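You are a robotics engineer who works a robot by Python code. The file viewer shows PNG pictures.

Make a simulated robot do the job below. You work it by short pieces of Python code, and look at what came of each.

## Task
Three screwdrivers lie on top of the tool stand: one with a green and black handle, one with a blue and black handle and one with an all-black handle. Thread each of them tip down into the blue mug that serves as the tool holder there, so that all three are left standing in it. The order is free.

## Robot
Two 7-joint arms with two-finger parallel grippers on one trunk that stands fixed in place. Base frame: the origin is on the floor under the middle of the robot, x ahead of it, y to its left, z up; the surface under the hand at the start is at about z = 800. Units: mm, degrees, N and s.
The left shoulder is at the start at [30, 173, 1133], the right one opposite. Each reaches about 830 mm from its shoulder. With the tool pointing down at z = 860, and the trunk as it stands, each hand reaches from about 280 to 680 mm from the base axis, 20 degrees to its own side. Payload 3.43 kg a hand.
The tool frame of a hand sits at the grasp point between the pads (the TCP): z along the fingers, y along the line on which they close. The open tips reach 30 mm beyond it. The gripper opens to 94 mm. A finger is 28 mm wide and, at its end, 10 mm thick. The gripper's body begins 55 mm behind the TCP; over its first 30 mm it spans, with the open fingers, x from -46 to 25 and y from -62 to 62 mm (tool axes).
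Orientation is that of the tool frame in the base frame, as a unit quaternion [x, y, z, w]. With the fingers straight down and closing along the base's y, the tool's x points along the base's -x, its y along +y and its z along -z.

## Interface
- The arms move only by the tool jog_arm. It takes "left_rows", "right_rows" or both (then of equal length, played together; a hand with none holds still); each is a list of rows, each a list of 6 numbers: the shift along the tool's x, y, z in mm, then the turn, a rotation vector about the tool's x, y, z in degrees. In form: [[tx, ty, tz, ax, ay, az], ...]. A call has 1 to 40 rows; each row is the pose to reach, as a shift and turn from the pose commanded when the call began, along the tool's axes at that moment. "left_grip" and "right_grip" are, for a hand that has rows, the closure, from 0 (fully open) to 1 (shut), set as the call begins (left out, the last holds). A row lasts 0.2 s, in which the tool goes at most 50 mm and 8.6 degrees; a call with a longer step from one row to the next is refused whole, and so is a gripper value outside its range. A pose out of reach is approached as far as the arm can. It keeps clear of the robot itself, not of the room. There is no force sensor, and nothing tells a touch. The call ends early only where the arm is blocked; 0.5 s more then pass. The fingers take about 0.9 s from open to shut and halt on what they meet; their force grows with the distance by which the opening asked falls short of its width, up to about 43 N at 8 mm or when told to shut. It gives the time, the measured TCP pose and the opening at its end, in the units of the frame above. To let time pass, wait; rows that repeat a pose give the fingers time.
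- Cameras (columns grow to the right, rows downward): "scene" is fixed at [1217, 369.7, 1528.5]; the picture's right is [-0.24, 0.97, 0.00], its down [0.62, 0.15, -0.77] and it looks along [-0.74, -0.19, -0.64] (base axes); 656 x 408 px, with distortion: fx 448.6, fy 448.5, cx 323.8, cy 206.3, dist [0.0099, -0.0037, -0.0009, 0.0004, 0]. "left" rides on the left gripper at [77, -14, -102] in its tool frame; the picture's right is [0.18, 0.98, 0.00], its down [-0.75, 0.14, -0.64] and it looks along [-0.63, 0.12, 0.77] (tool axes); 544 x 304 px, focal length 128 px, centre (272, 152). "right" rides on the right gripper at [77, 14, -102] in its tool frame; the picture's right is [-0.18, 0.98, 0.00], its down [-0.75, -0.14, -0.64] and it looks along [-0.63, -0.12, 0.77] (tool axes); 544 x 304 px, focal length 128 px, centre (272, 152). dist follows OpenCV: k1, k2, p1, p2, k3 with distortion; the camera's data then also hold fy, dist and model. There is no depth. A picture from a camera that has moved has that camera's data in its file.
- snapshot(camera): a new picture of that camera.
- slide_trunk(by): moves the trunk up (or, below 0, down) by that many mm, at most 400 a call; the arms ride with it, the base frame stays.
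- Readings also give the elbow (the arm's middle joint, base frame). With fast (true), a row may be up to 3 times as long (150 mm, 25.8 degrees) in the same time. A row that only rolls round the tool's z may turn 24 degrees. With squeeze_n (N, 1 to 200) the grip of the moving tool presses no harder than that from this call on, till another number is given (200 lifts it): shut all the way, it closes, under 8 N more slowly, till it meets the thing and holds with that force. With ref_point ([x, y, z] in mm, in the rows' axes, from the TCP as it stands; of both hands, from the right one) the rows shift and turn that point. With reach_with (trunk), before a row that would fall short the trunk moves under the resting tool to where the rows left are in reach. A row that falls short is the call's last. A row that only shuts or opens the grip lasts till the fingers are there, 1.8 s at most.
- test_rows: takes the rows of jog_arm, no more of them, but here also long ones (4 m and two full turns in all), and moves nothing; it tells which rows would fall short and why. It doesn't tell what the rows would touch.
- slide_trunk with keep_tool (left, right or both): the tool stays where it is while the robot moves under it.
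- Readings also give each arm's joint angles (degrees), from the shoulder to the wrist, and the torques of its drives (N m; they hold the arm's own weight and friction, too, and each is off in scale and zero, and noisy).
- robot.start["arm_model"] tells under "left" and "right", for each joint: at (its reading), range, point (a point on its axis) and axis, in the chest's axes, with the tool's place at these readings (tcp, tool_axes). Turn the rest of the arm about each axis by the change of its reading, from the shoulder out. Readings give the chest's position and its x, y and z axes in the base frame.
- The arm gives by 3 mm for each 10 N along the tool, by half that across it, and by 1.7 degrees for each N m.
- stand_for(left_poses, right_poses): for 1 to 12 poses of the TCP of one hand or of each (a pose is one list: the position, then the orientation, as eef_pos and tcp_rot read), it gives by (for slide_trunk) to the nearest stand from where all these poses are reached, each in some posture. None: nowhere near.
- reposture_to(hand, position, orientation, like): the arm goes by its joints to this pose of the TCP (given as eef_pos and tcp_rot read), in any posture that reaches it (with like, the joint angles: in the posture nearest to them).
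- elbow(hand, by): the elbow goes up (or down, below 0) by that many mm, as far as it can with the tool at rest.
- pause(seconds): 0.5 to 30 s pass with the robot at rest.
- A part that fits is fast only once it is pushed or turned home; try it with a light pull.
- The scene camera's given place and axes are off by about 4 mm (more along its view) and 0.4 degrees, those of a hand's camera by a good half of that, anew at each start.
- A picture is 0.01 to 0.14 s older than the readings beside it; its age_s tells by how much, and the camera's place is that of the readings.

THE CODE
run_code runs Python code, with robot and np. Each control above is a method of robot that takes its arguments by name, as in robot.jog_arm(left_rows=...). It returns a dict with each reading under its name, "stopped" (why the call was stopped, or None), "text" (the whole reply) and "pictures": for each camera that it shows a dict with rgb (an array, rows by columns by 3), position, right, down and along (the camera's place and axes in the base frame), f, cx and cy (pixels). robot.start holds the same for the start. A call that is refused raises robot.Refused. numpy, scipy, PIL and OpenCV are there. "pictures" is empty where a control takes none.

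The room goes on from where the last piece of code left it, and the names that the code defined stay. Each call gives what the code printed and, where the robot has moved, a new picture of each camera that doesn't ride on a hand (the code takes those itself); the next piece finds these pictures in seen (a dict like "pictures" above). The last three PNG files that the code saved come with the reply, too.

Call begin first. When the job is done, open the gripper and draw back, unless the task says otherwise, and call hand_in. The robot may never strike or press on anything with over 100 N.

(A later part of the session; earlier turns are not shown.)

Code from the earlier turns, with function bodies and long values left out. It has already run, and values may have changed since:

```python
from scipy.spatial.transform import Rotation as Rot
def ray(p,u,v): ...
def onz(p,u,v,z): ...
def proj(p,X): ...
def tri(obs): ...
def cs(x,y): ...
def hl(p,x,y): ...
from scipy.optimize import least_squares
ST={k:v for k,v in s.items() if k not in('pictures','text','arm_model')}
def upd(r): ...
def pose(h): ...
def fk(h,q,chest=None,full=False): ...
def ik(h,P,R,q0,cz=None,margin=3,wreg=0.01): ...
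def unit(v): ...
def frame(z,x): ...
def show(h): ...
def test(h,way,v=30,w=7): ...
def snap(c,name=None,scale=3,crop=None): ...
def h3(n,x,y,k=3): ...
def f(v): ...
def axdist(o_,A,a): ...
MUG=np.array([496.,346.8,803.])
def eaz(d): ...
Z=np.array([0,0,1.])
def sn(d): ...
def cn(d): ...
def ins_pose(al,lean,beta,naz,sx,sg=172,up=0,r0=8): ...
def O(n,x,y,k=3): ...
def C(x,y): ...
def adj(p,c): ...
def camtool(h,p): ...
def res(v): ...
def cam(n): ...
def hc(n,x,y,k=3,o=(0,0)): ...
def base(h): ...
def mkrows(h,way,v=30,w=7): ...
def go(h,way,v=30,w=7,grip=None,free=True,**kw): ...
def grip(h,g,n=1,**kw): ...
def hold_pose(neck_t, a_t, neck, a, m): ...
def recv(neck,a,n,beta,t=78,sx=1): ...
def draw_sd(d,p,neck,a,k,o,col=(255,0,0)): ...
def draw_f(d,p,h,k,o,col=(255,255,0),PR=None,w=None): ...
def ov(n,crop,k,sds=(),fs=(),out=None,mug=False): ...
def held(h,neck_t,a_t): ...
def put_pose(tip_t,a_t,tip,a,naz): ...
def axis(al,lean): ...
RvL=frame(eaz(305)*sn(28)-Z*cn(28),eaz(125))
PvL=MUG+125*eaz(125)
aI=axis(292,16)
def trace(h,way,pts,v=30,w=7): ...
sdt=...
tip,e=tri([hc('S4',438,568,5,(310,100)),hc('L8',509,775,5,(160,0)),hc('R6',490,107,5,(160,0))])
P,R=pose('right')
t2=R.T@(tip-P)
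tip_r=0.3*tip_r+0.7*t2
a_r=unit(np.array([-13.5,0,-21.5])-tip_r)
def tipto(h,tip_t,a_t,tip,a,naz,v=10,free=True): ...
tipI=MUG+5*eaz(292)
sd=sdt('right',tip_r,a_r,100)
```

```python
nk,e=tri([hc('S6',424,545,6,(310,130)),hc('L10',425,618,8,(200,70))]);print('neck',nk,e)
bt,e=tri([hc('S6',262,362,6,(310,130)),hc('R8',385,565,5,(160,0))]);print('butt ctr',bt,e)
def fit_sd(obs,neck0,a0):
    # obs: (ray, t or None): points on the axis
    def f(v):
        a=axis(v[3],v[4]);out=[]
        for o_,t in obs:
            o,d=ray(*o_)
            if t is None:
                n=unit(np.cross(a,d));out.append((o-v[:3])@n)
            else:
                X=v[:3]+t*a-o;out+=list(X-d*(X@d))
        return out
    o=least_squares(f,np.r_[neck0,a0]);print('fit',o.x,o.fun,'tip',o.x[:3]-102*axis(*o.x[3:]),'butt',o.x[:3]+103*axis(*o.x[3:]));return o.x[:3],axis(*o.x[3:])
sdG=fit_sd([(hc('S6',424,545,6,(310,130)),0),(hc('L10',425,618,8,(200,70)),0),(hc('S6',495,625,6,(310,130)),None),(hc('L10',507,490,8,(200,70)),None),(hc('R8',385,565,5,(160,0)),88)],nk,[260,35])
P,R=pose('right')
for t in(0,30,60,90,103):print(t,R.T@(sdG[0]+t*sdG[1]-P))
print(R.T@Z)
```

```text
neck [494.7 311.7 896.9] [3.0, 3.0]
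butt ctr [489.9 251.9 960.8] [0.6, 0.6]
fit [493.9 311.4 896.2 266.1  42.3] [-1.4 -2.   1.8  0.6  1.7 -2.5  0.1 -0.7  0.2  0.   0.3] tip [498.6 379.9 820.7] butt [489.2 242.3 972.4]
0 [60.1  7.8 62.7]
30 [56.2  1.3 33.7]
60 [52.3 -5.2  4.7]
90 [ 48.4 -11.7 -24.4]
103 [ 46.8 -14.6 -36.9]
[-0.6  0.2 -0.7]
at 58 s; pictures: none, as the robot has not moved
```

```python
P,R=base('right')
go('right',[(P-20*R[:,2]-8*R[:,0],R),(P-70*R[:,2]-8*R[:,0],R)],v=12)
grip('right',0.3)
go('left',[(np.array([470,400,1010.]),frame(eaz(290)*sn(5)-Z*cn(5),eaz(110)))],v=20)
snap('left','L11');snap('right','R9');snap('scene','S7')
ov('L11',(200,70,340,190),8,[sdG],[],mug=True)
ov('R9',(160,0,400,190),5,[sdG],[],mug=True)
ov('S7',(310,130,480,280),6,[sdG],[],mug=True)
```

```text
right P [ 501.3  256.3 1035.7] z [0.294, 0.611, -0.735] x [-0.623, -0.461, -0.632] w 39.0 q [-34.2, 56.6, 3.9, 81.8, 6.3, 16.4, -16.3] chest 1128.6 stop None
   err [-0.3 -0.5  1.5] [-0.06, 0.17, -0.15]
right P [ 501.1  256.2 1035.8] z [0.294, 0.611, -0.735] x [-0.623, -0.461, -0.632] w 65.7 q [-34.2, 56.6, 3.9, 81.8, 6.3, 16.4, -16.3] chest 1128.6 stop None
left P [ 471.4  400.  1010.6] z [0.029, -0.084, -0.996] x [-0.341, 0.936, -0.089] w 56.4 q [41.5, 32.5, 25.0, 84.7, -30.8, 61.6, -77.0] chest 1128.6 stop None
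   err [1.4 0.  0.6] [0.07, -0.09, -0.05]
at 63 s; pictures: scene, L11.png, R9.png, S7.png
```

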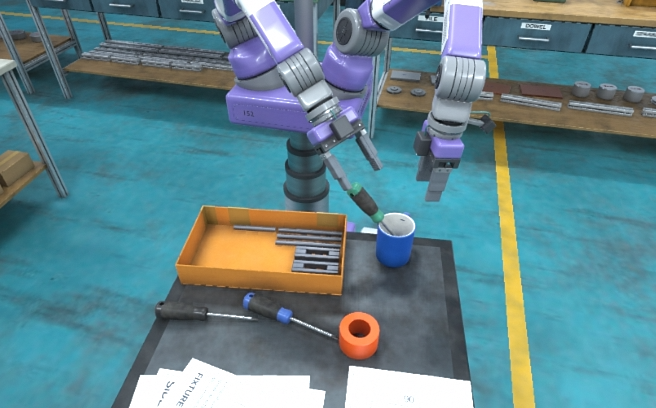

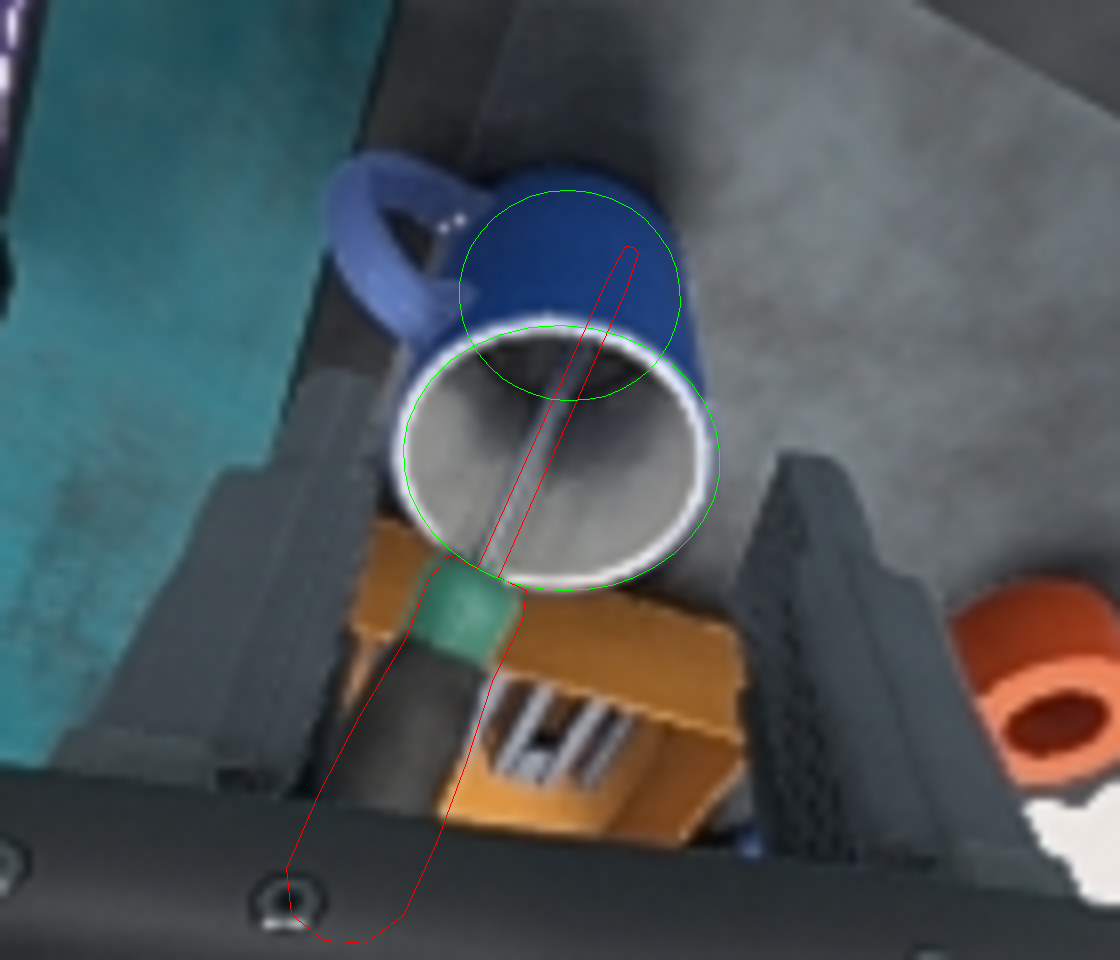

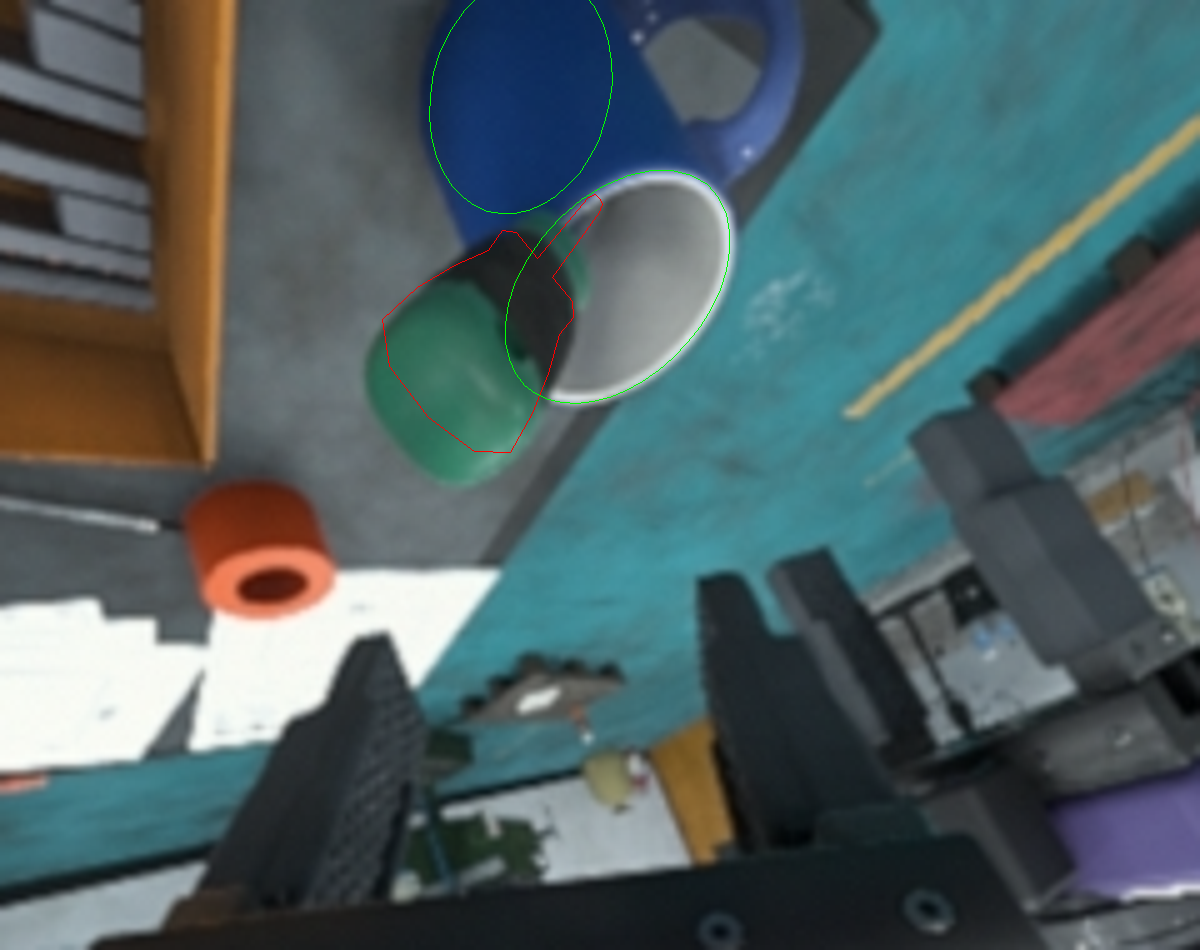

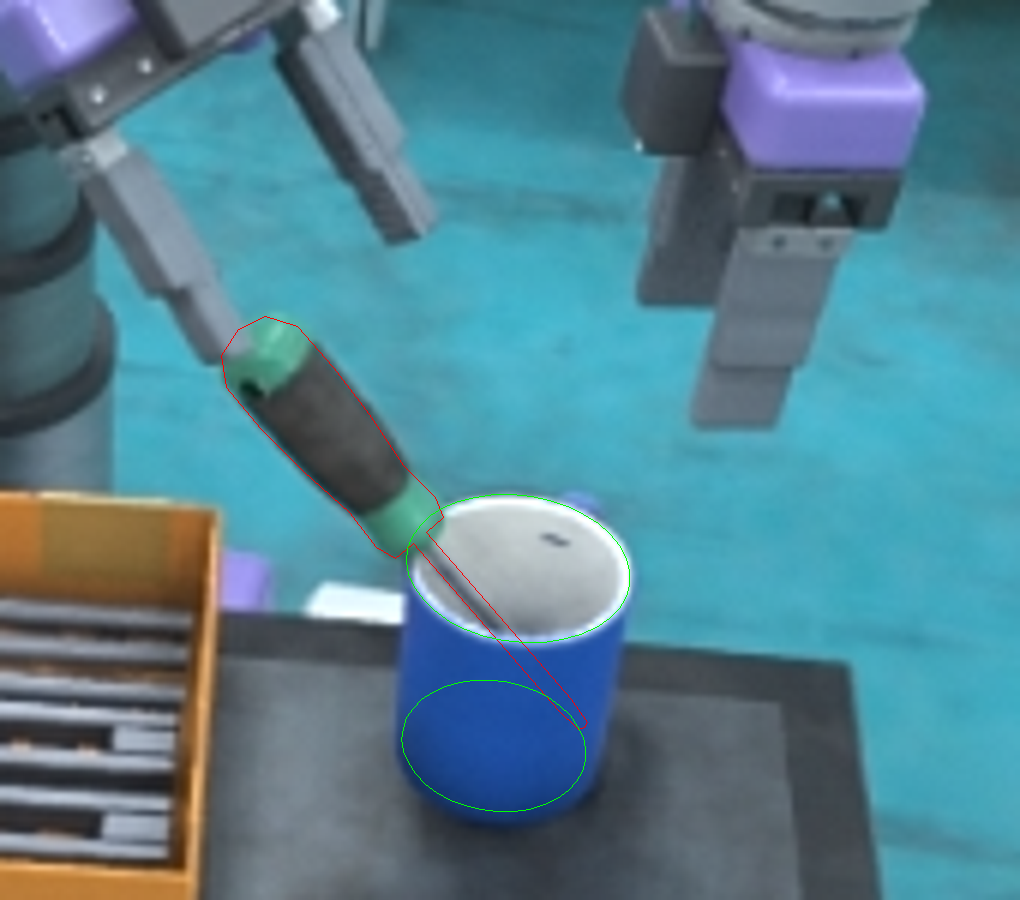

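```python
go('left',[(PvL+[0,0,20],RvL)],v=20)
Pq,Rq=recv(sdG[0],sdG[1],-Z,0,t=86)
P,R=base('right')
way=[(P+[0,-25,20],R),(Pq+75*sdG[1],Rq)]
T=trace('right',way,[[14,43,30],[14,-43,30],[-14,43,30],[-14,-43,30]])
bt=sdG[0]+90*sdG[1];print('min finger dist to butt',np.linalg.norm(T.reshape(-1,3)-bt,axis=1).min())
test('right',way+[(Pq,Rq)])
go('right',way,v=20)
snap('right','R10');snap('scene','S8')
ov('R10',(160,0,400,190),5,[sdG],['right'],mug=True)
ov('S8',(290,110,480,280),6,[sdG],['right'],mug=True)
```

```text
left P [424.1 448.2 986.1] z [0.269, -0.383, -0.884] x [-0.505, 0.725, -0.468] w 56.4 q [68.1, 33.0, 36.0, 89.0, -8.0, 53.1, -92.1] chest 1128.7 stop None
   err [-0.2 -1.   1.1] [-0.01, 0.09, 0.14]
min finger dist to butt 51.60286131015246
every row is in reach
right P [ 488.   203.4 1014.6] z [0.05, 0.671, -0.739] x [0.05, 0.738, 0.673] w 65.7 q [-38.5, 56.2, -16.2, 84.1, 54.1, 39.1, 81.7] chest 1128.5 stop None
   err [ 1.5 -0.  -0.8] [-0.21, 0.05, -0.02]
at 69 s; pictures: scene, R10.png, S8.png
```

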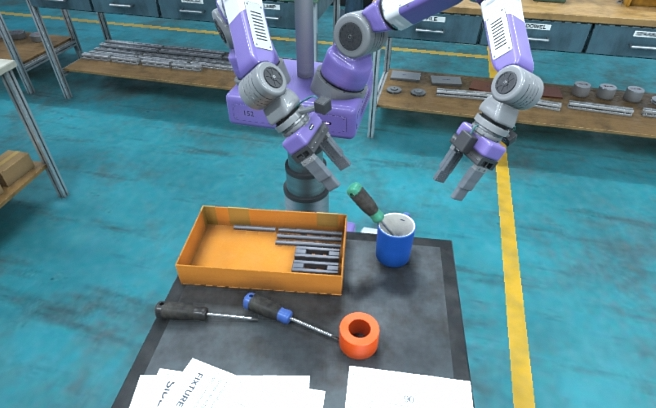

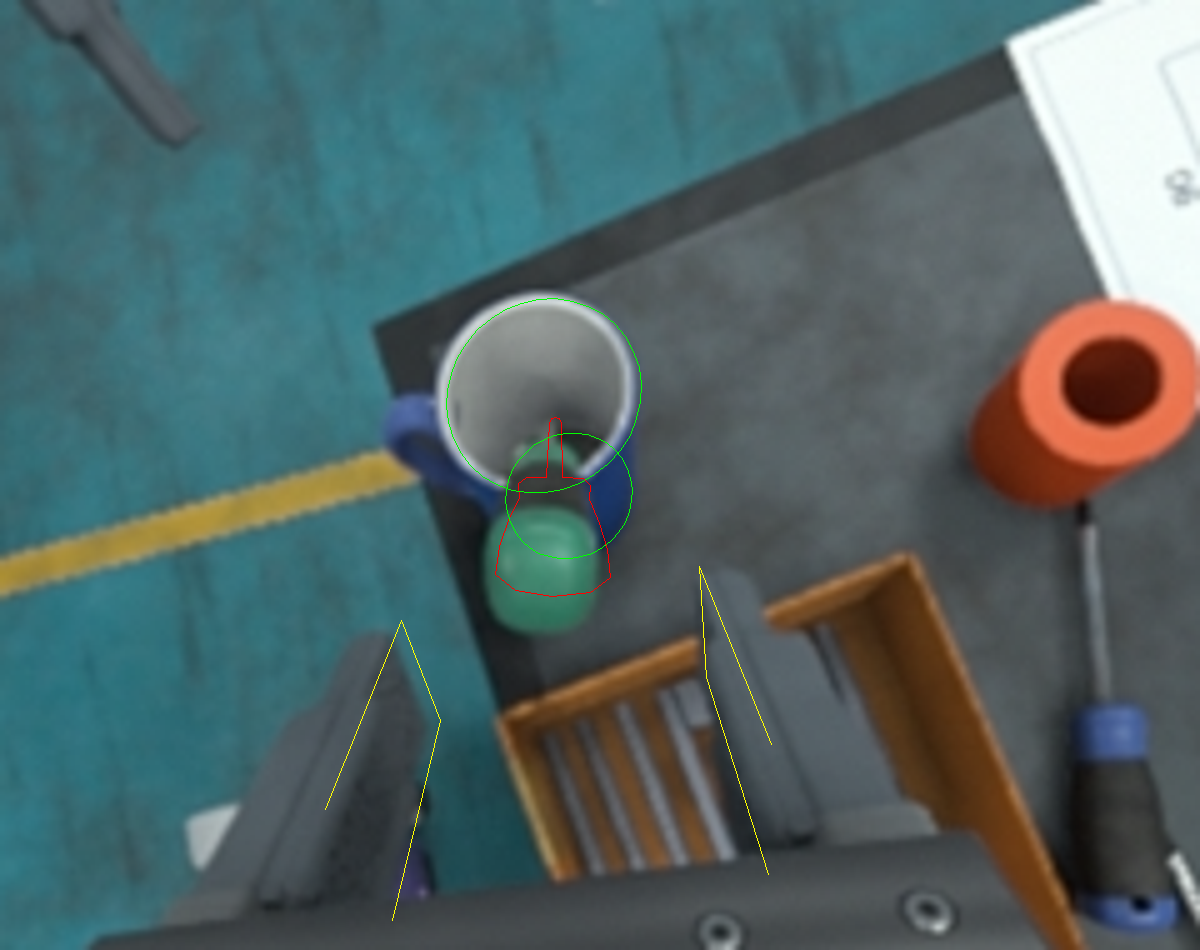

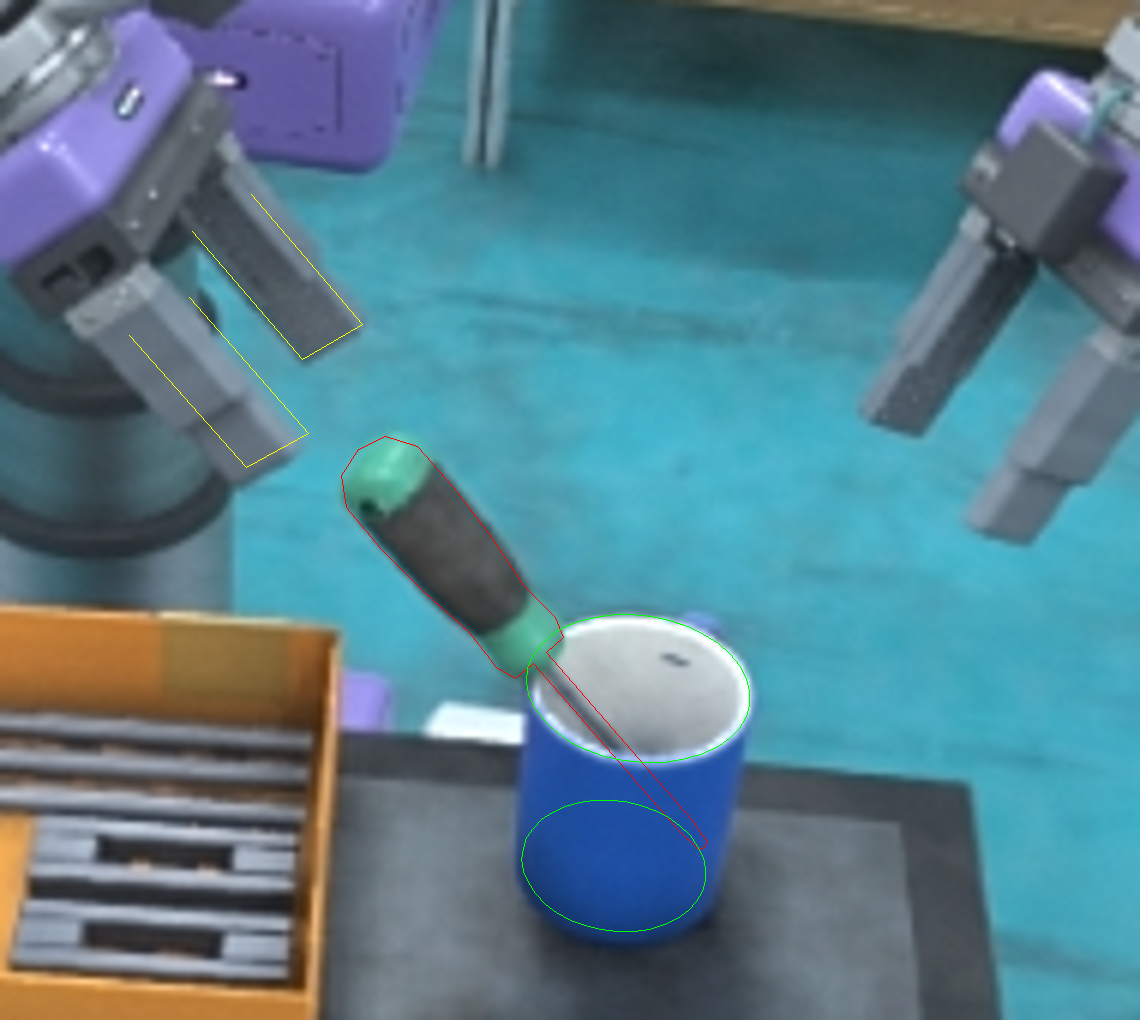

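```python
Pq2=Pq+[-2,0,0]
go('right',[(Pq2,Rq)],v=12)
snap('right','R11')
grip('right',1.0,squeeze_n=15)
grip('right',1.0,n=2,squeeze_n=200)
snap('right','R12');snap('scene','S9');snap('left','L12')
ov('R12',(160,0,400,190),5,[sdG],['right'],mug=True)
ov('S9',(290,110,480,280),6,[sdG],['right'],mug=True)
ov('L12',(200,70,340,190),8,[sdG],[],mug=True)
```

```text
right P [488.3 253.9 960.1] z [0.051, 0.67, -0.741] x [0.049, 0.739, 0.672] w 65.7 q [-38.8, 67.1, -13.3, 75.7, 56.2, 34.9, 81.9] chest 1128.5 stop None
   err [0.4 0.2 0.2] [-0.25, -0.05, -0.13]
right P [488.5 253.5 960.3] z [0.047, 0.67, -0.74] x [0.055, 0.738, 0.672] w 29.2 q [-38.9, 67.2, -13.6, 75.4, 56.0, 35.5, 82.6] chest 1128.5 stop None
right P [488.5 253.5 960.3] z [0.047, 0.67, -0.74] x [0.055, 0.738, 0.672] w 28.6 q [-38.9, 67.2, -13.6, 75.4, 56.0, 35.5, 82.7] chest 1128.5 stop None
at 74 s; pictures: scene, R12.png, S9.png, L12.png
```

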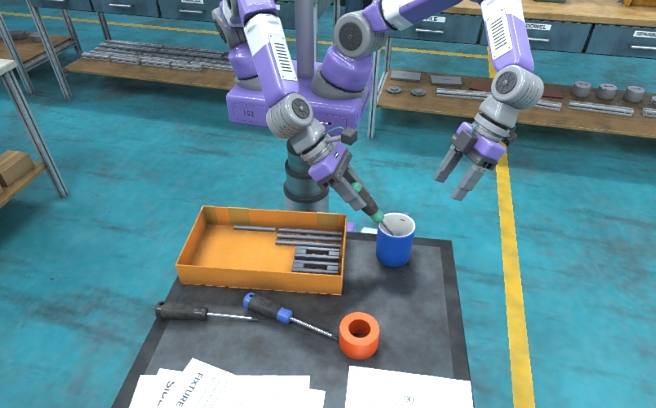

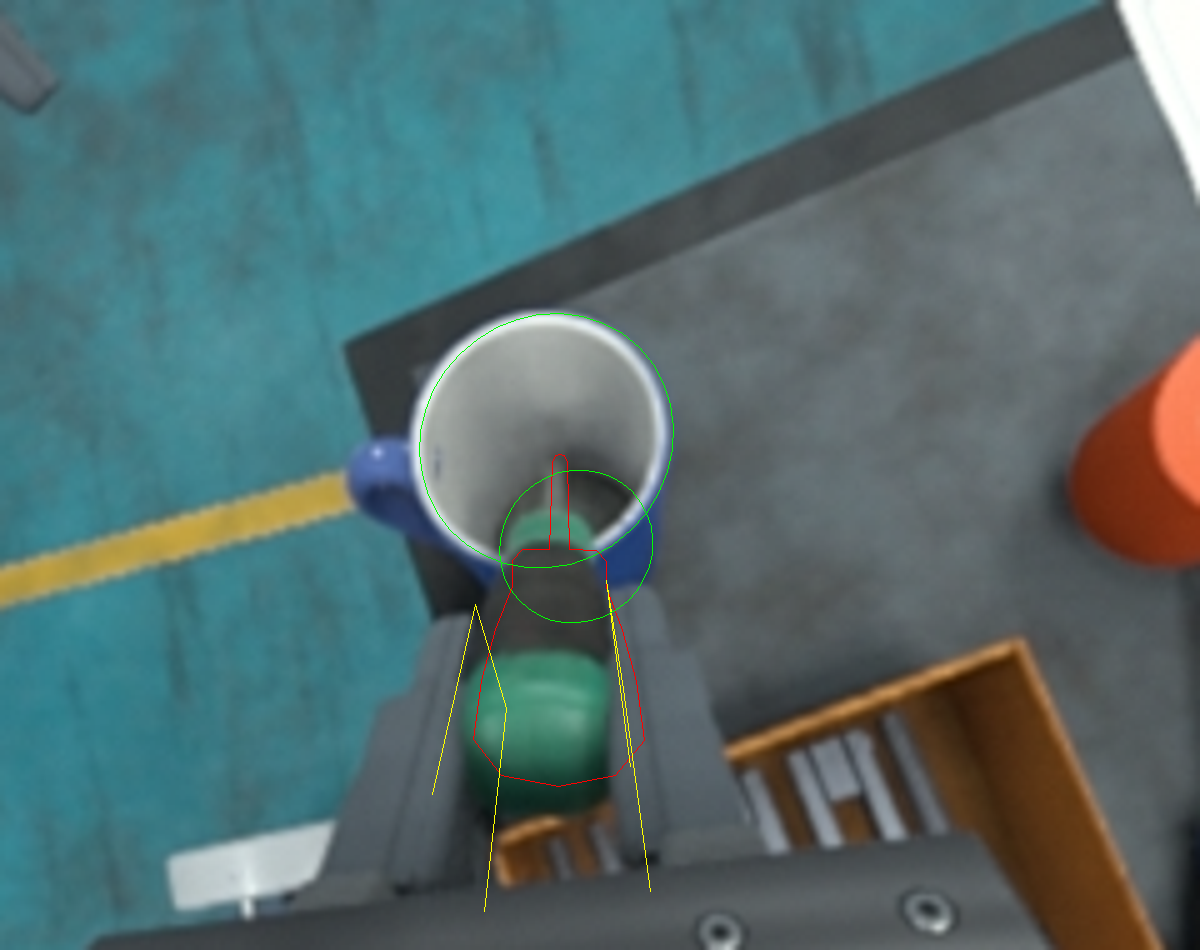

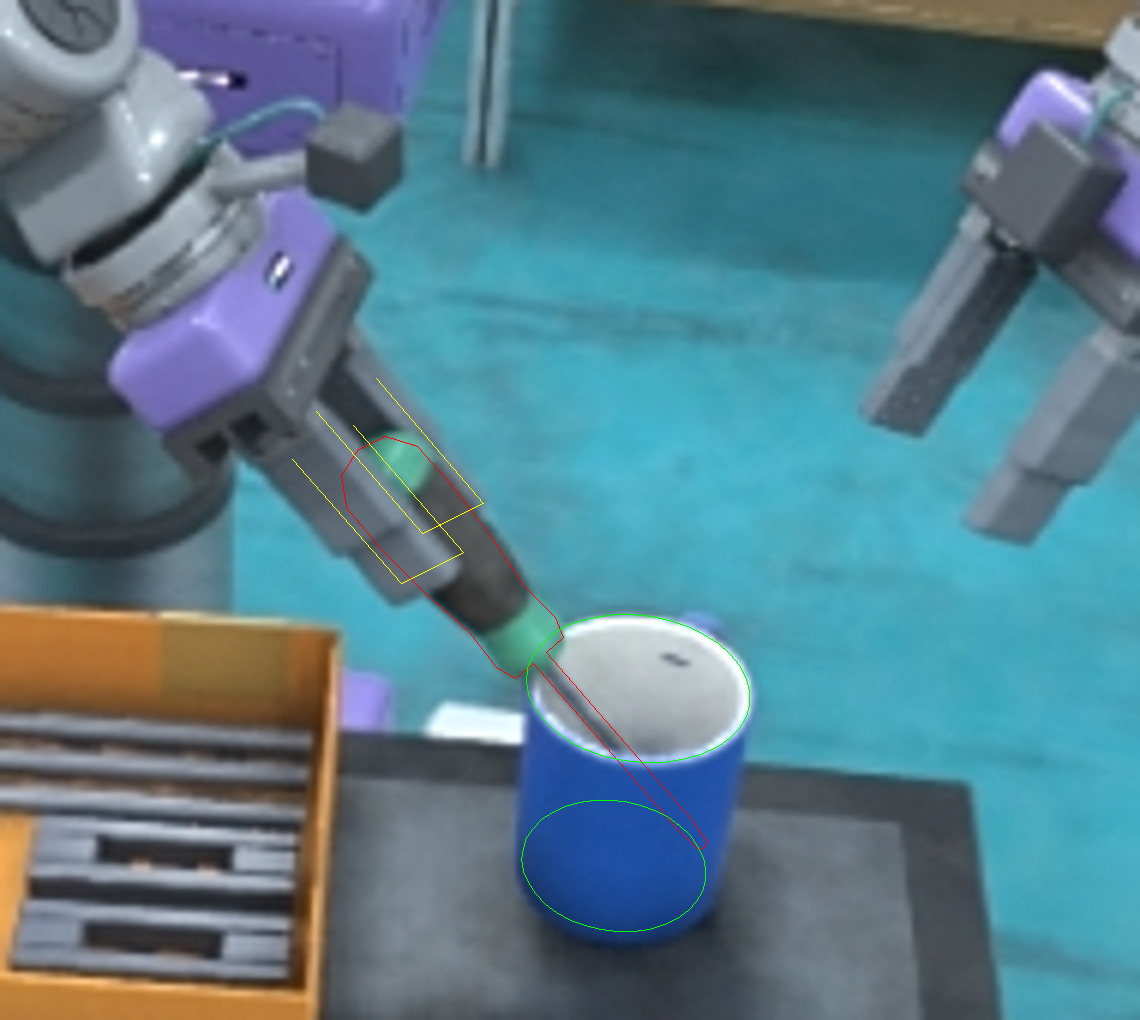

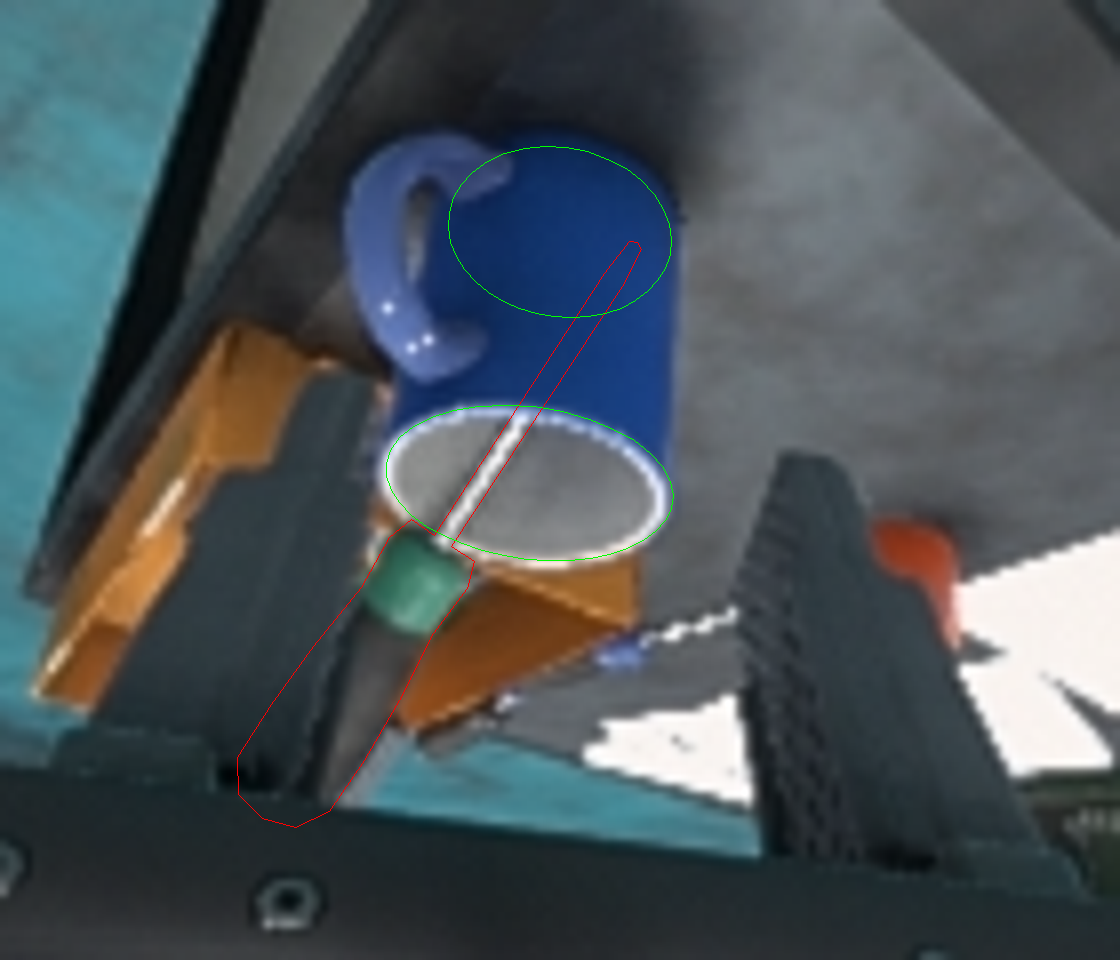

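```python
MUG=np.array([495.,347.,806.])
P,R=pose('right');tip_r=R.T@(sdG[0]-102*sdG[1]+[-1,0,0]-P);a_r=R.T@sdG[1];print(tip_r,np.round(a_r,3).tolist())
def minrot(u,v):
    c=np.cross(u,v);s_=np.linalg.norm(c)
    return np.eye(3) if s_<1e-9 else Rot.from_rotvec(c/s_*np.arctan2(s_,u@v)).as_matrix()
def mpose(h,tip_t,a_t,tip,a,R=None):
    R=base(h)[1] if R is None else R;R2=minrot(R@a_t,a)@R;return np.array(tip)-R2@tip_t,R2
def mv(h,tip_t,a_t,targets,v=6,w=2,free=True):
    way=[mpose(h,tip_t,a_t,t,a) for t,a in targets]
    r=go(h,way,v=v,w=w,free=free);print('   tip',held(h,tip_t,a_t)[0],'tq',ST[h+'_joint torques']);return r
al=272
def tp(al,r,z,d=0): return np.r_[(MUG-r*eaz(al)+d*eaz(al+90))[:2],z]
mv('right',tip_r,a_r,[(tp(268,28,826),axis(268,38)),(tp(al,27,824),axis(al,27))])
mv('right',tip_r,a_r,[(tp(al,28,812),axis(al,27))],v=4)
snap('right','R12');snap('scene','S9');snap('left','L12')
sd=sdt('right',tip_r,a_r,102)
ov('R12',(200,30,360,170),7,[sd],[],mug=True)
ov('S9',(330,150,450,280),8,[sd],[],mug=True)
ov('L12',(200,70,340,190),8,[sd],[],mug=True)
```

```text
[  0.    0.3 188.5] [-0.001, 0.001, -1.0]
right P [495.7 288.9 992.7] z [-0.019, 0.452, -0.892] x [0.055, 0.891, 0.45] w 28.6 q [-48.2, 79.1, -29.5, 44.8, 40.8, 60.4, 114.5] chest 1128.4 stop None
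   err [-0.9  0.3  0.7] [0.2, -0.1, 0.06]
   tip [492.5 374.1 824.6] tq [-3.89, -21.35, -0.44, -4.84, 0.41, -0.56, 0.31]
right P [496.3 289.6 979.7] z [-0.019, 0.454, -0.891] x [0.055, 0.89, 0.453] w 28.6 q [-47.8, 79.9, -29.0, 45.3, 41.0, 59.0, 113.8] chest 1128.5 stop None
   err [-0.3  0.  -0.3] [0.2, 0.06, 0.04]
   tip [493.1 375.2 811.8] tq [-3.91, -21.43, -0.19, -4.7, 0.38, -0.48, 0.38]
at 78 s; pictures: scene, R12.png, S9.png, L12.png
```

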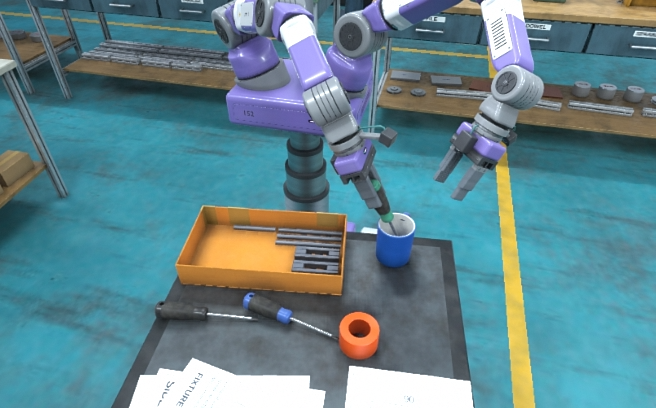

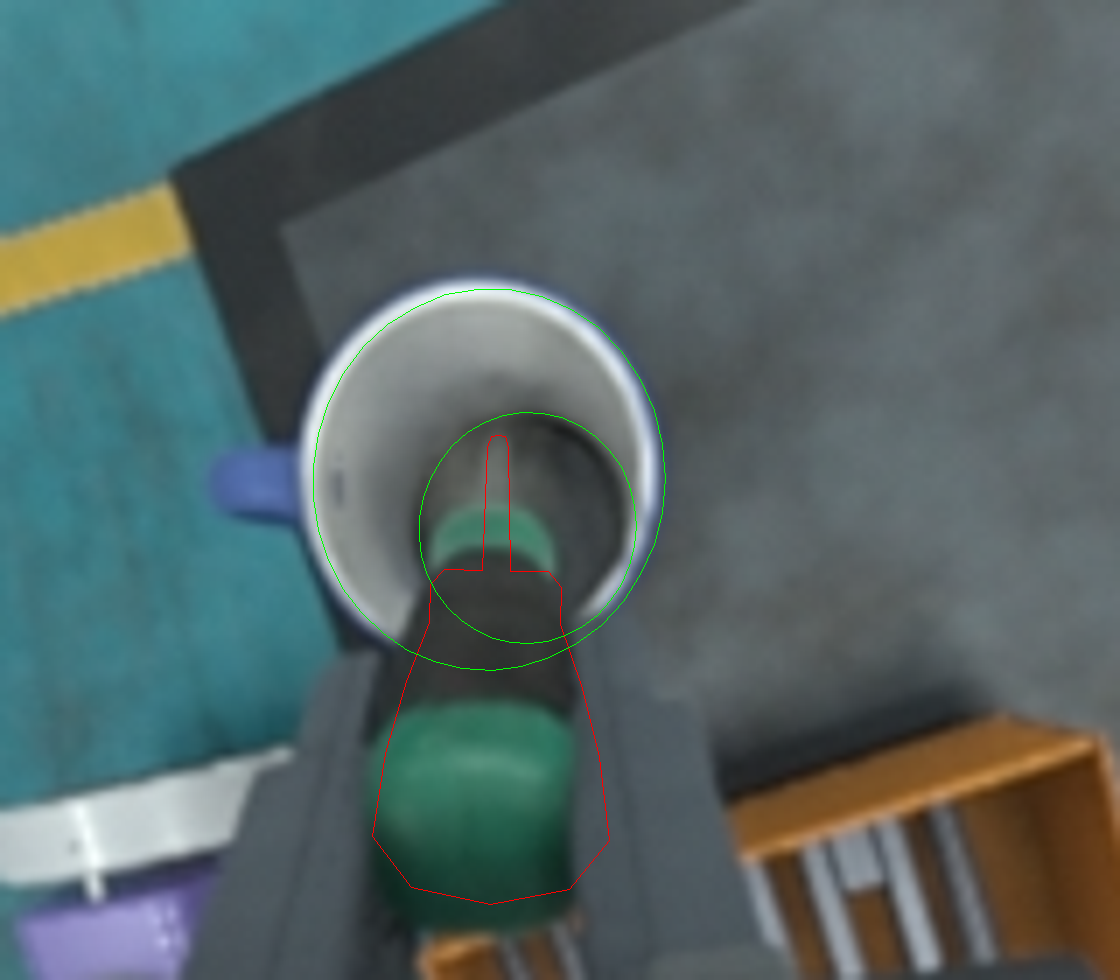

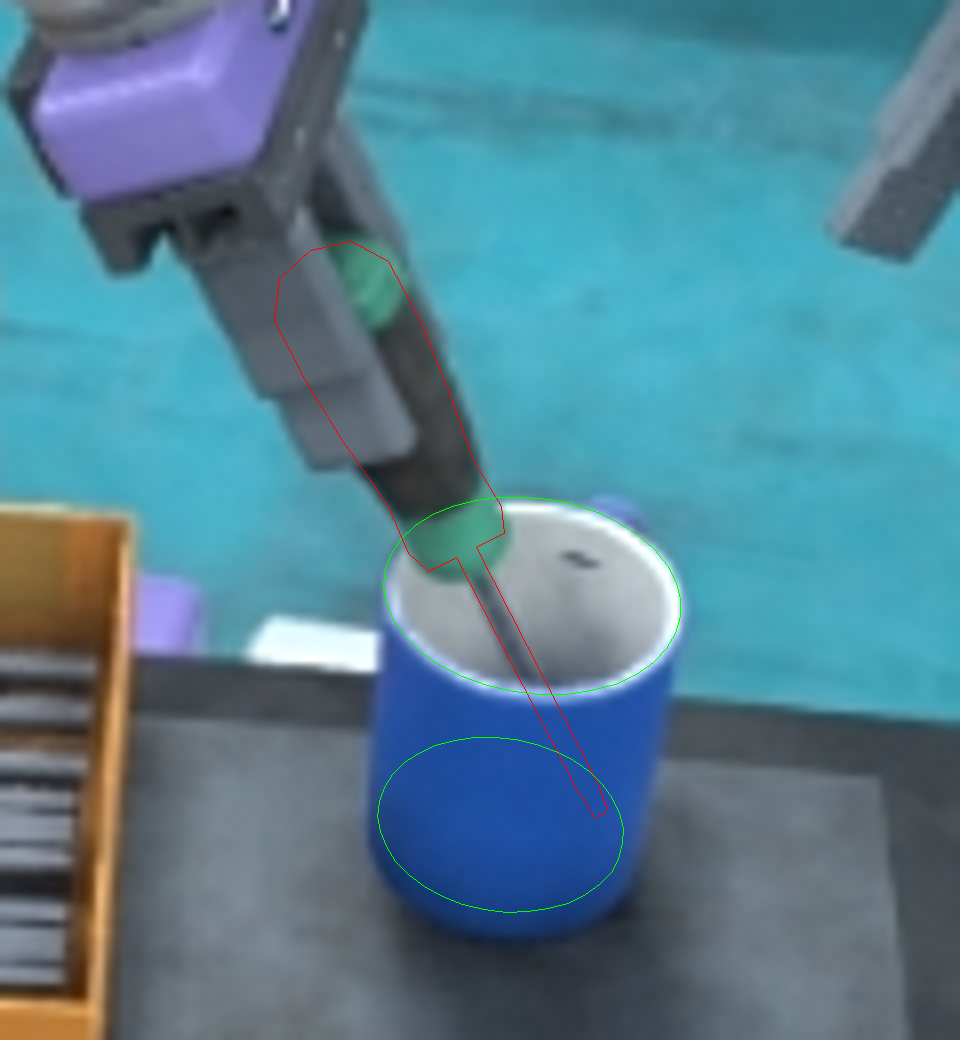

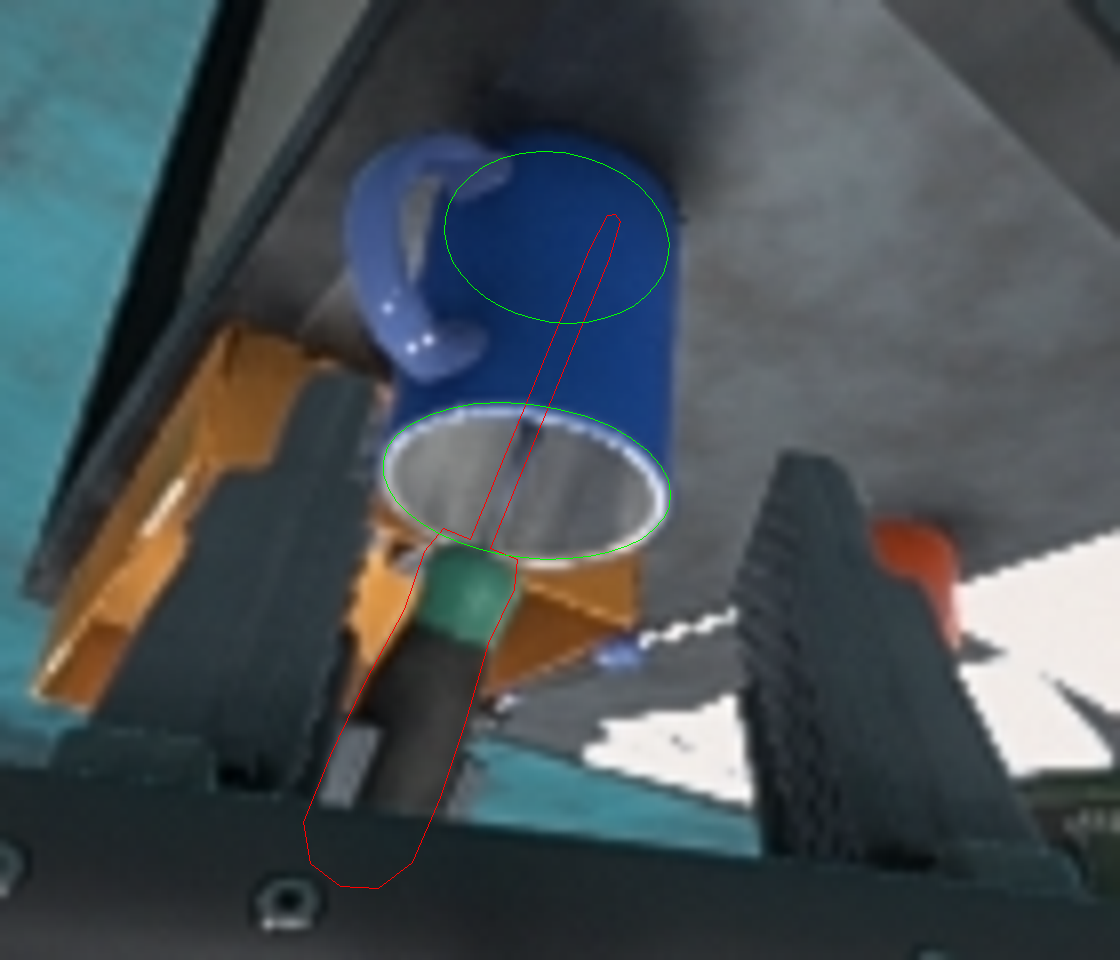

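```python
tq0=ST['right_joint torques'][1]
for z,r_,ln in((808,29,27.5),(806,30,28),(804,30,28),(802,30,28),(800,30,28)):
    mv('right',tip_r,a_r,[(tp(al,r_,z),axis(al,ln))],v=3,free=False)
    if ST['right_joint torques'][1]>tq0+1.6:break
snap('right','R12');snap('scene','S9');snap('left','L12')
sd=sdt('right',tip_r,a_r,102)
ov('R12',(200,30,360,170),7,[sd],[],mug=True)
ov('S9',(330,150,450,280),8,[],[],mug=False)
ov('L12',(200,70,340,190),8,[],[],mug=False)
```

```text
right P [497.8 288.5 975.2] z [-0.013, 0.464, -0.885] x [0.054, 0.885, 0.463] w 28.6 q [-47.8, 79.6, -28.5, 47.0, 41.5, 57.3, 112.4] chest 1128.5 stop None
   err [ 1.2 -0.6 -0.1] [-0.13, 0.24, -0.05]
   tip [495.7 376.  808.3] tq [-3.66, -20.71, -0.07, -4.77, 0.31, -0.42, 0.29]
right P [496.6 288.3 973.1] z [-0.014, 0.468, -0.883] x [0.056, 0.882, 0.467] w 28.6 q [-47.5, 79.7, -28.1, 47.4, 41.8, 56.8, 111.9] chest 1128.4 stop None
   err [-0.  -0.3  0.6] [-0.11, -0.01, 0.04]
   tip [494.3 376.6 806.6] tq [-3.97, -21.99, -0.44, -4.79, 0.47, -0.49, 0.31]
right P [497.3 288.5 971.6] z [-0.015, 0.47, -0.883] x [0.055, 0.882, 0.469] w 28.6 q [-47.5, 79.7, -28.0, 47.5, 41.9, 56.6, 111.7] chest 1128.5 stop None
   err [ 0.7 -0.1  1.1] [-0.01, 0.09, -0.02]
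   tip [494.7 377.1 805.2] tq [-3.62, -20.31, -0.4, -4.86, 0.31, -0.4, 0.33]
right P [497.5 287.6 971.3] z [-0.017, 0.474, -0.881] x [0.052, 0.88, 0.472] w 28.6 q [-47.3, 79.6, -27.8, 47.8, 42.0, 56.3, 111.3] chest 1128.5 stop None
   err [ 0.9 -1.   2.8] [0.11, 0.32, -0.16]
   tip [494.5 376.9 805.3] tq [-3.65, -18.93, -0.14, -3.04, 0.07, -0.38, 0.26]
at 80 s; pictures: scene, R12.png, S9.png, L12.png
```

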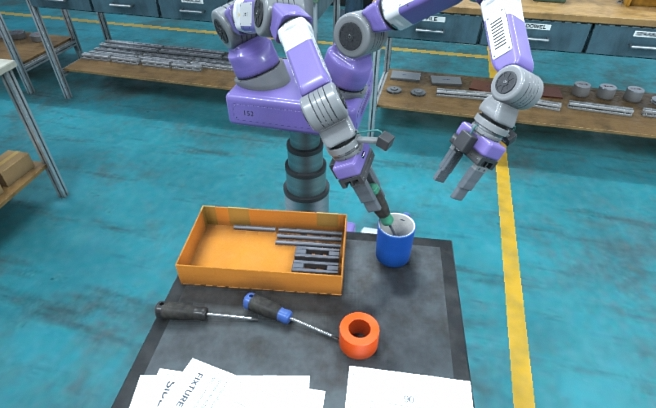

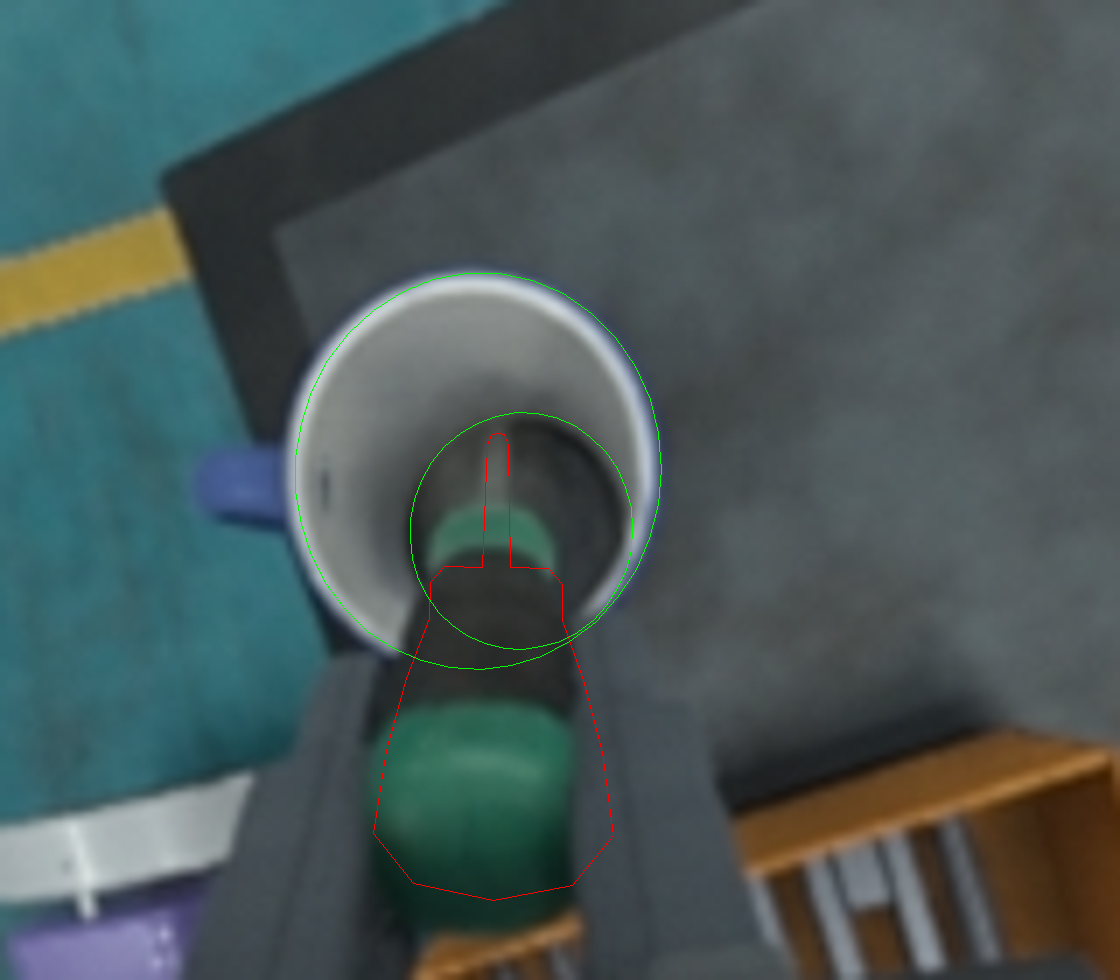

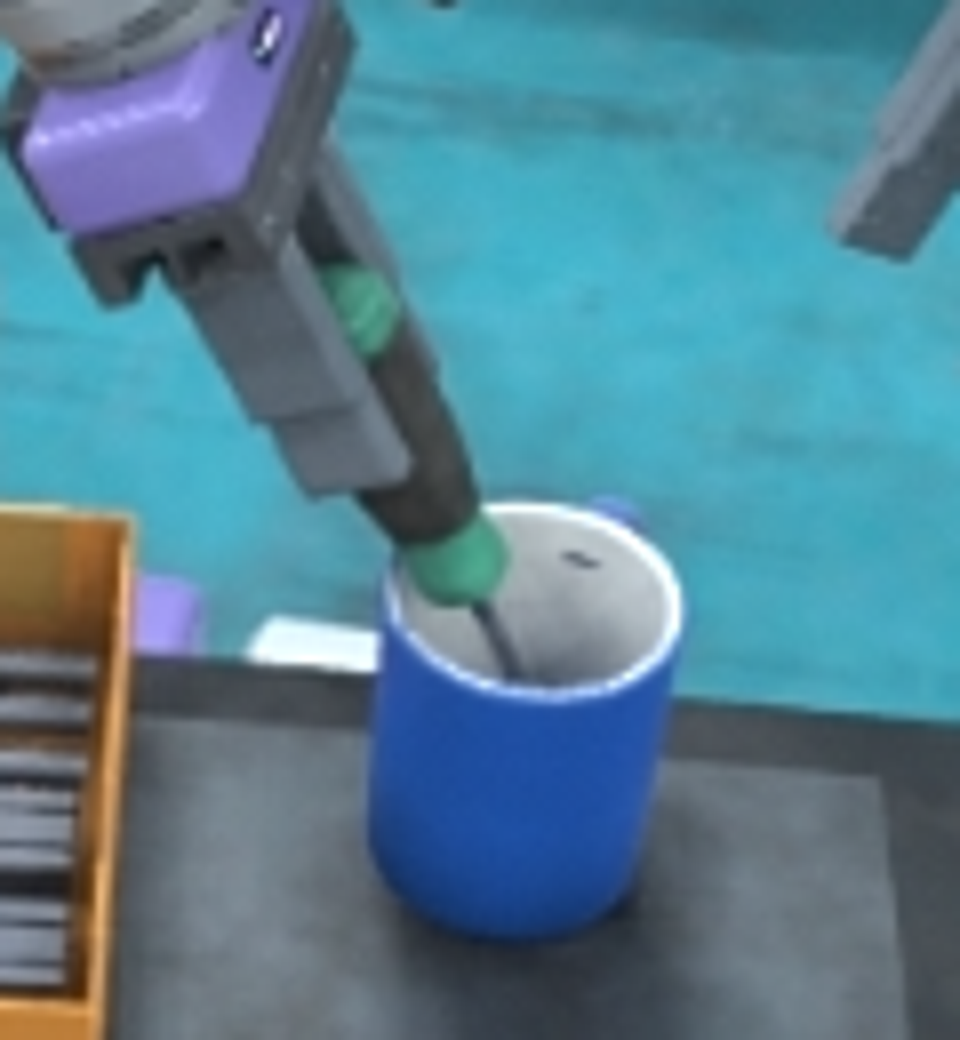

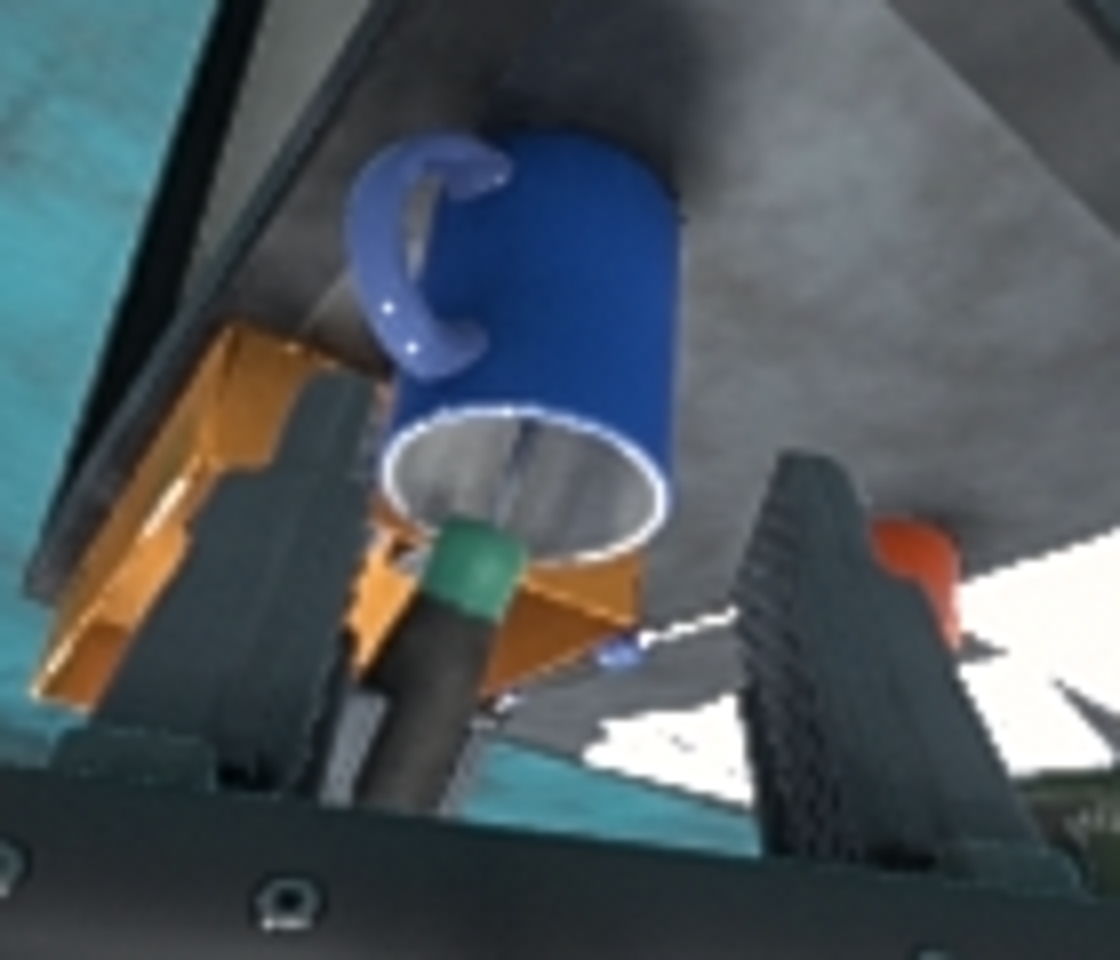

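```python
mv('right',tip_r,a_r,[(tp(al,31,805.5),axis(al,29)),(tp(al,32,805),axis(al,31))],v=2,w=0.7,free=False)
grip('right',1.0,n=3,squeeze_n=1)
snap('scene','S10a')
grip('right',1-35/94.)
upd(robot.pause(seconds=1.0))
snap('right','R12');snap('scene','S10');snap('left','L12')
sd=sdt('right',tip_r,a_r,102)
ov('R12',(200,30,360,170),7,[sd],[],mug=True)
ov('S10',(330,150,450,280),8,[sd],[],mug=False)
ov('L12',(200,70,340,190),8,[sd],[],mug=False)
```

```text
right P [497.2 281.5 967.1] z [-0.016, 0.512, -0.859] x [0.053, 0.858, 0.51] w 28.6 q [-46.3, 77.4, -25.6, 52.9, 43.8, 52.7, 106.8] chest 1128.5 stop None
   err [ 0.4 -0.6  0.4] [-0.07, -0.16, -0.18]
   tip [494.4 378.  805.2] tq [-4.65, -20.75, -0.02, -4.28, 0.52, -0.42, 0.24]
right P [497.2 281.4 967. ] z [-0.014, 0.516, -0.857] x [0.057, 0.856, 0.514] w 29.1 q [-46.2, 77.3, -25.4, 53.3, 44.0, 52.4, 106.6] chest 1128.5 stop None
right P [497.1 281.4 966.9] z [-0.014, 0.516, -0.857] x [0.057, 0.856, 0.514] w 37.6 q [-46.3, 77.3, -25.4, 53.3, 44.0, 52.4, 106.7] chest 1128.5 stop None
at 85 s; pictures: scene, R12.png, S10.png, L12.png
```

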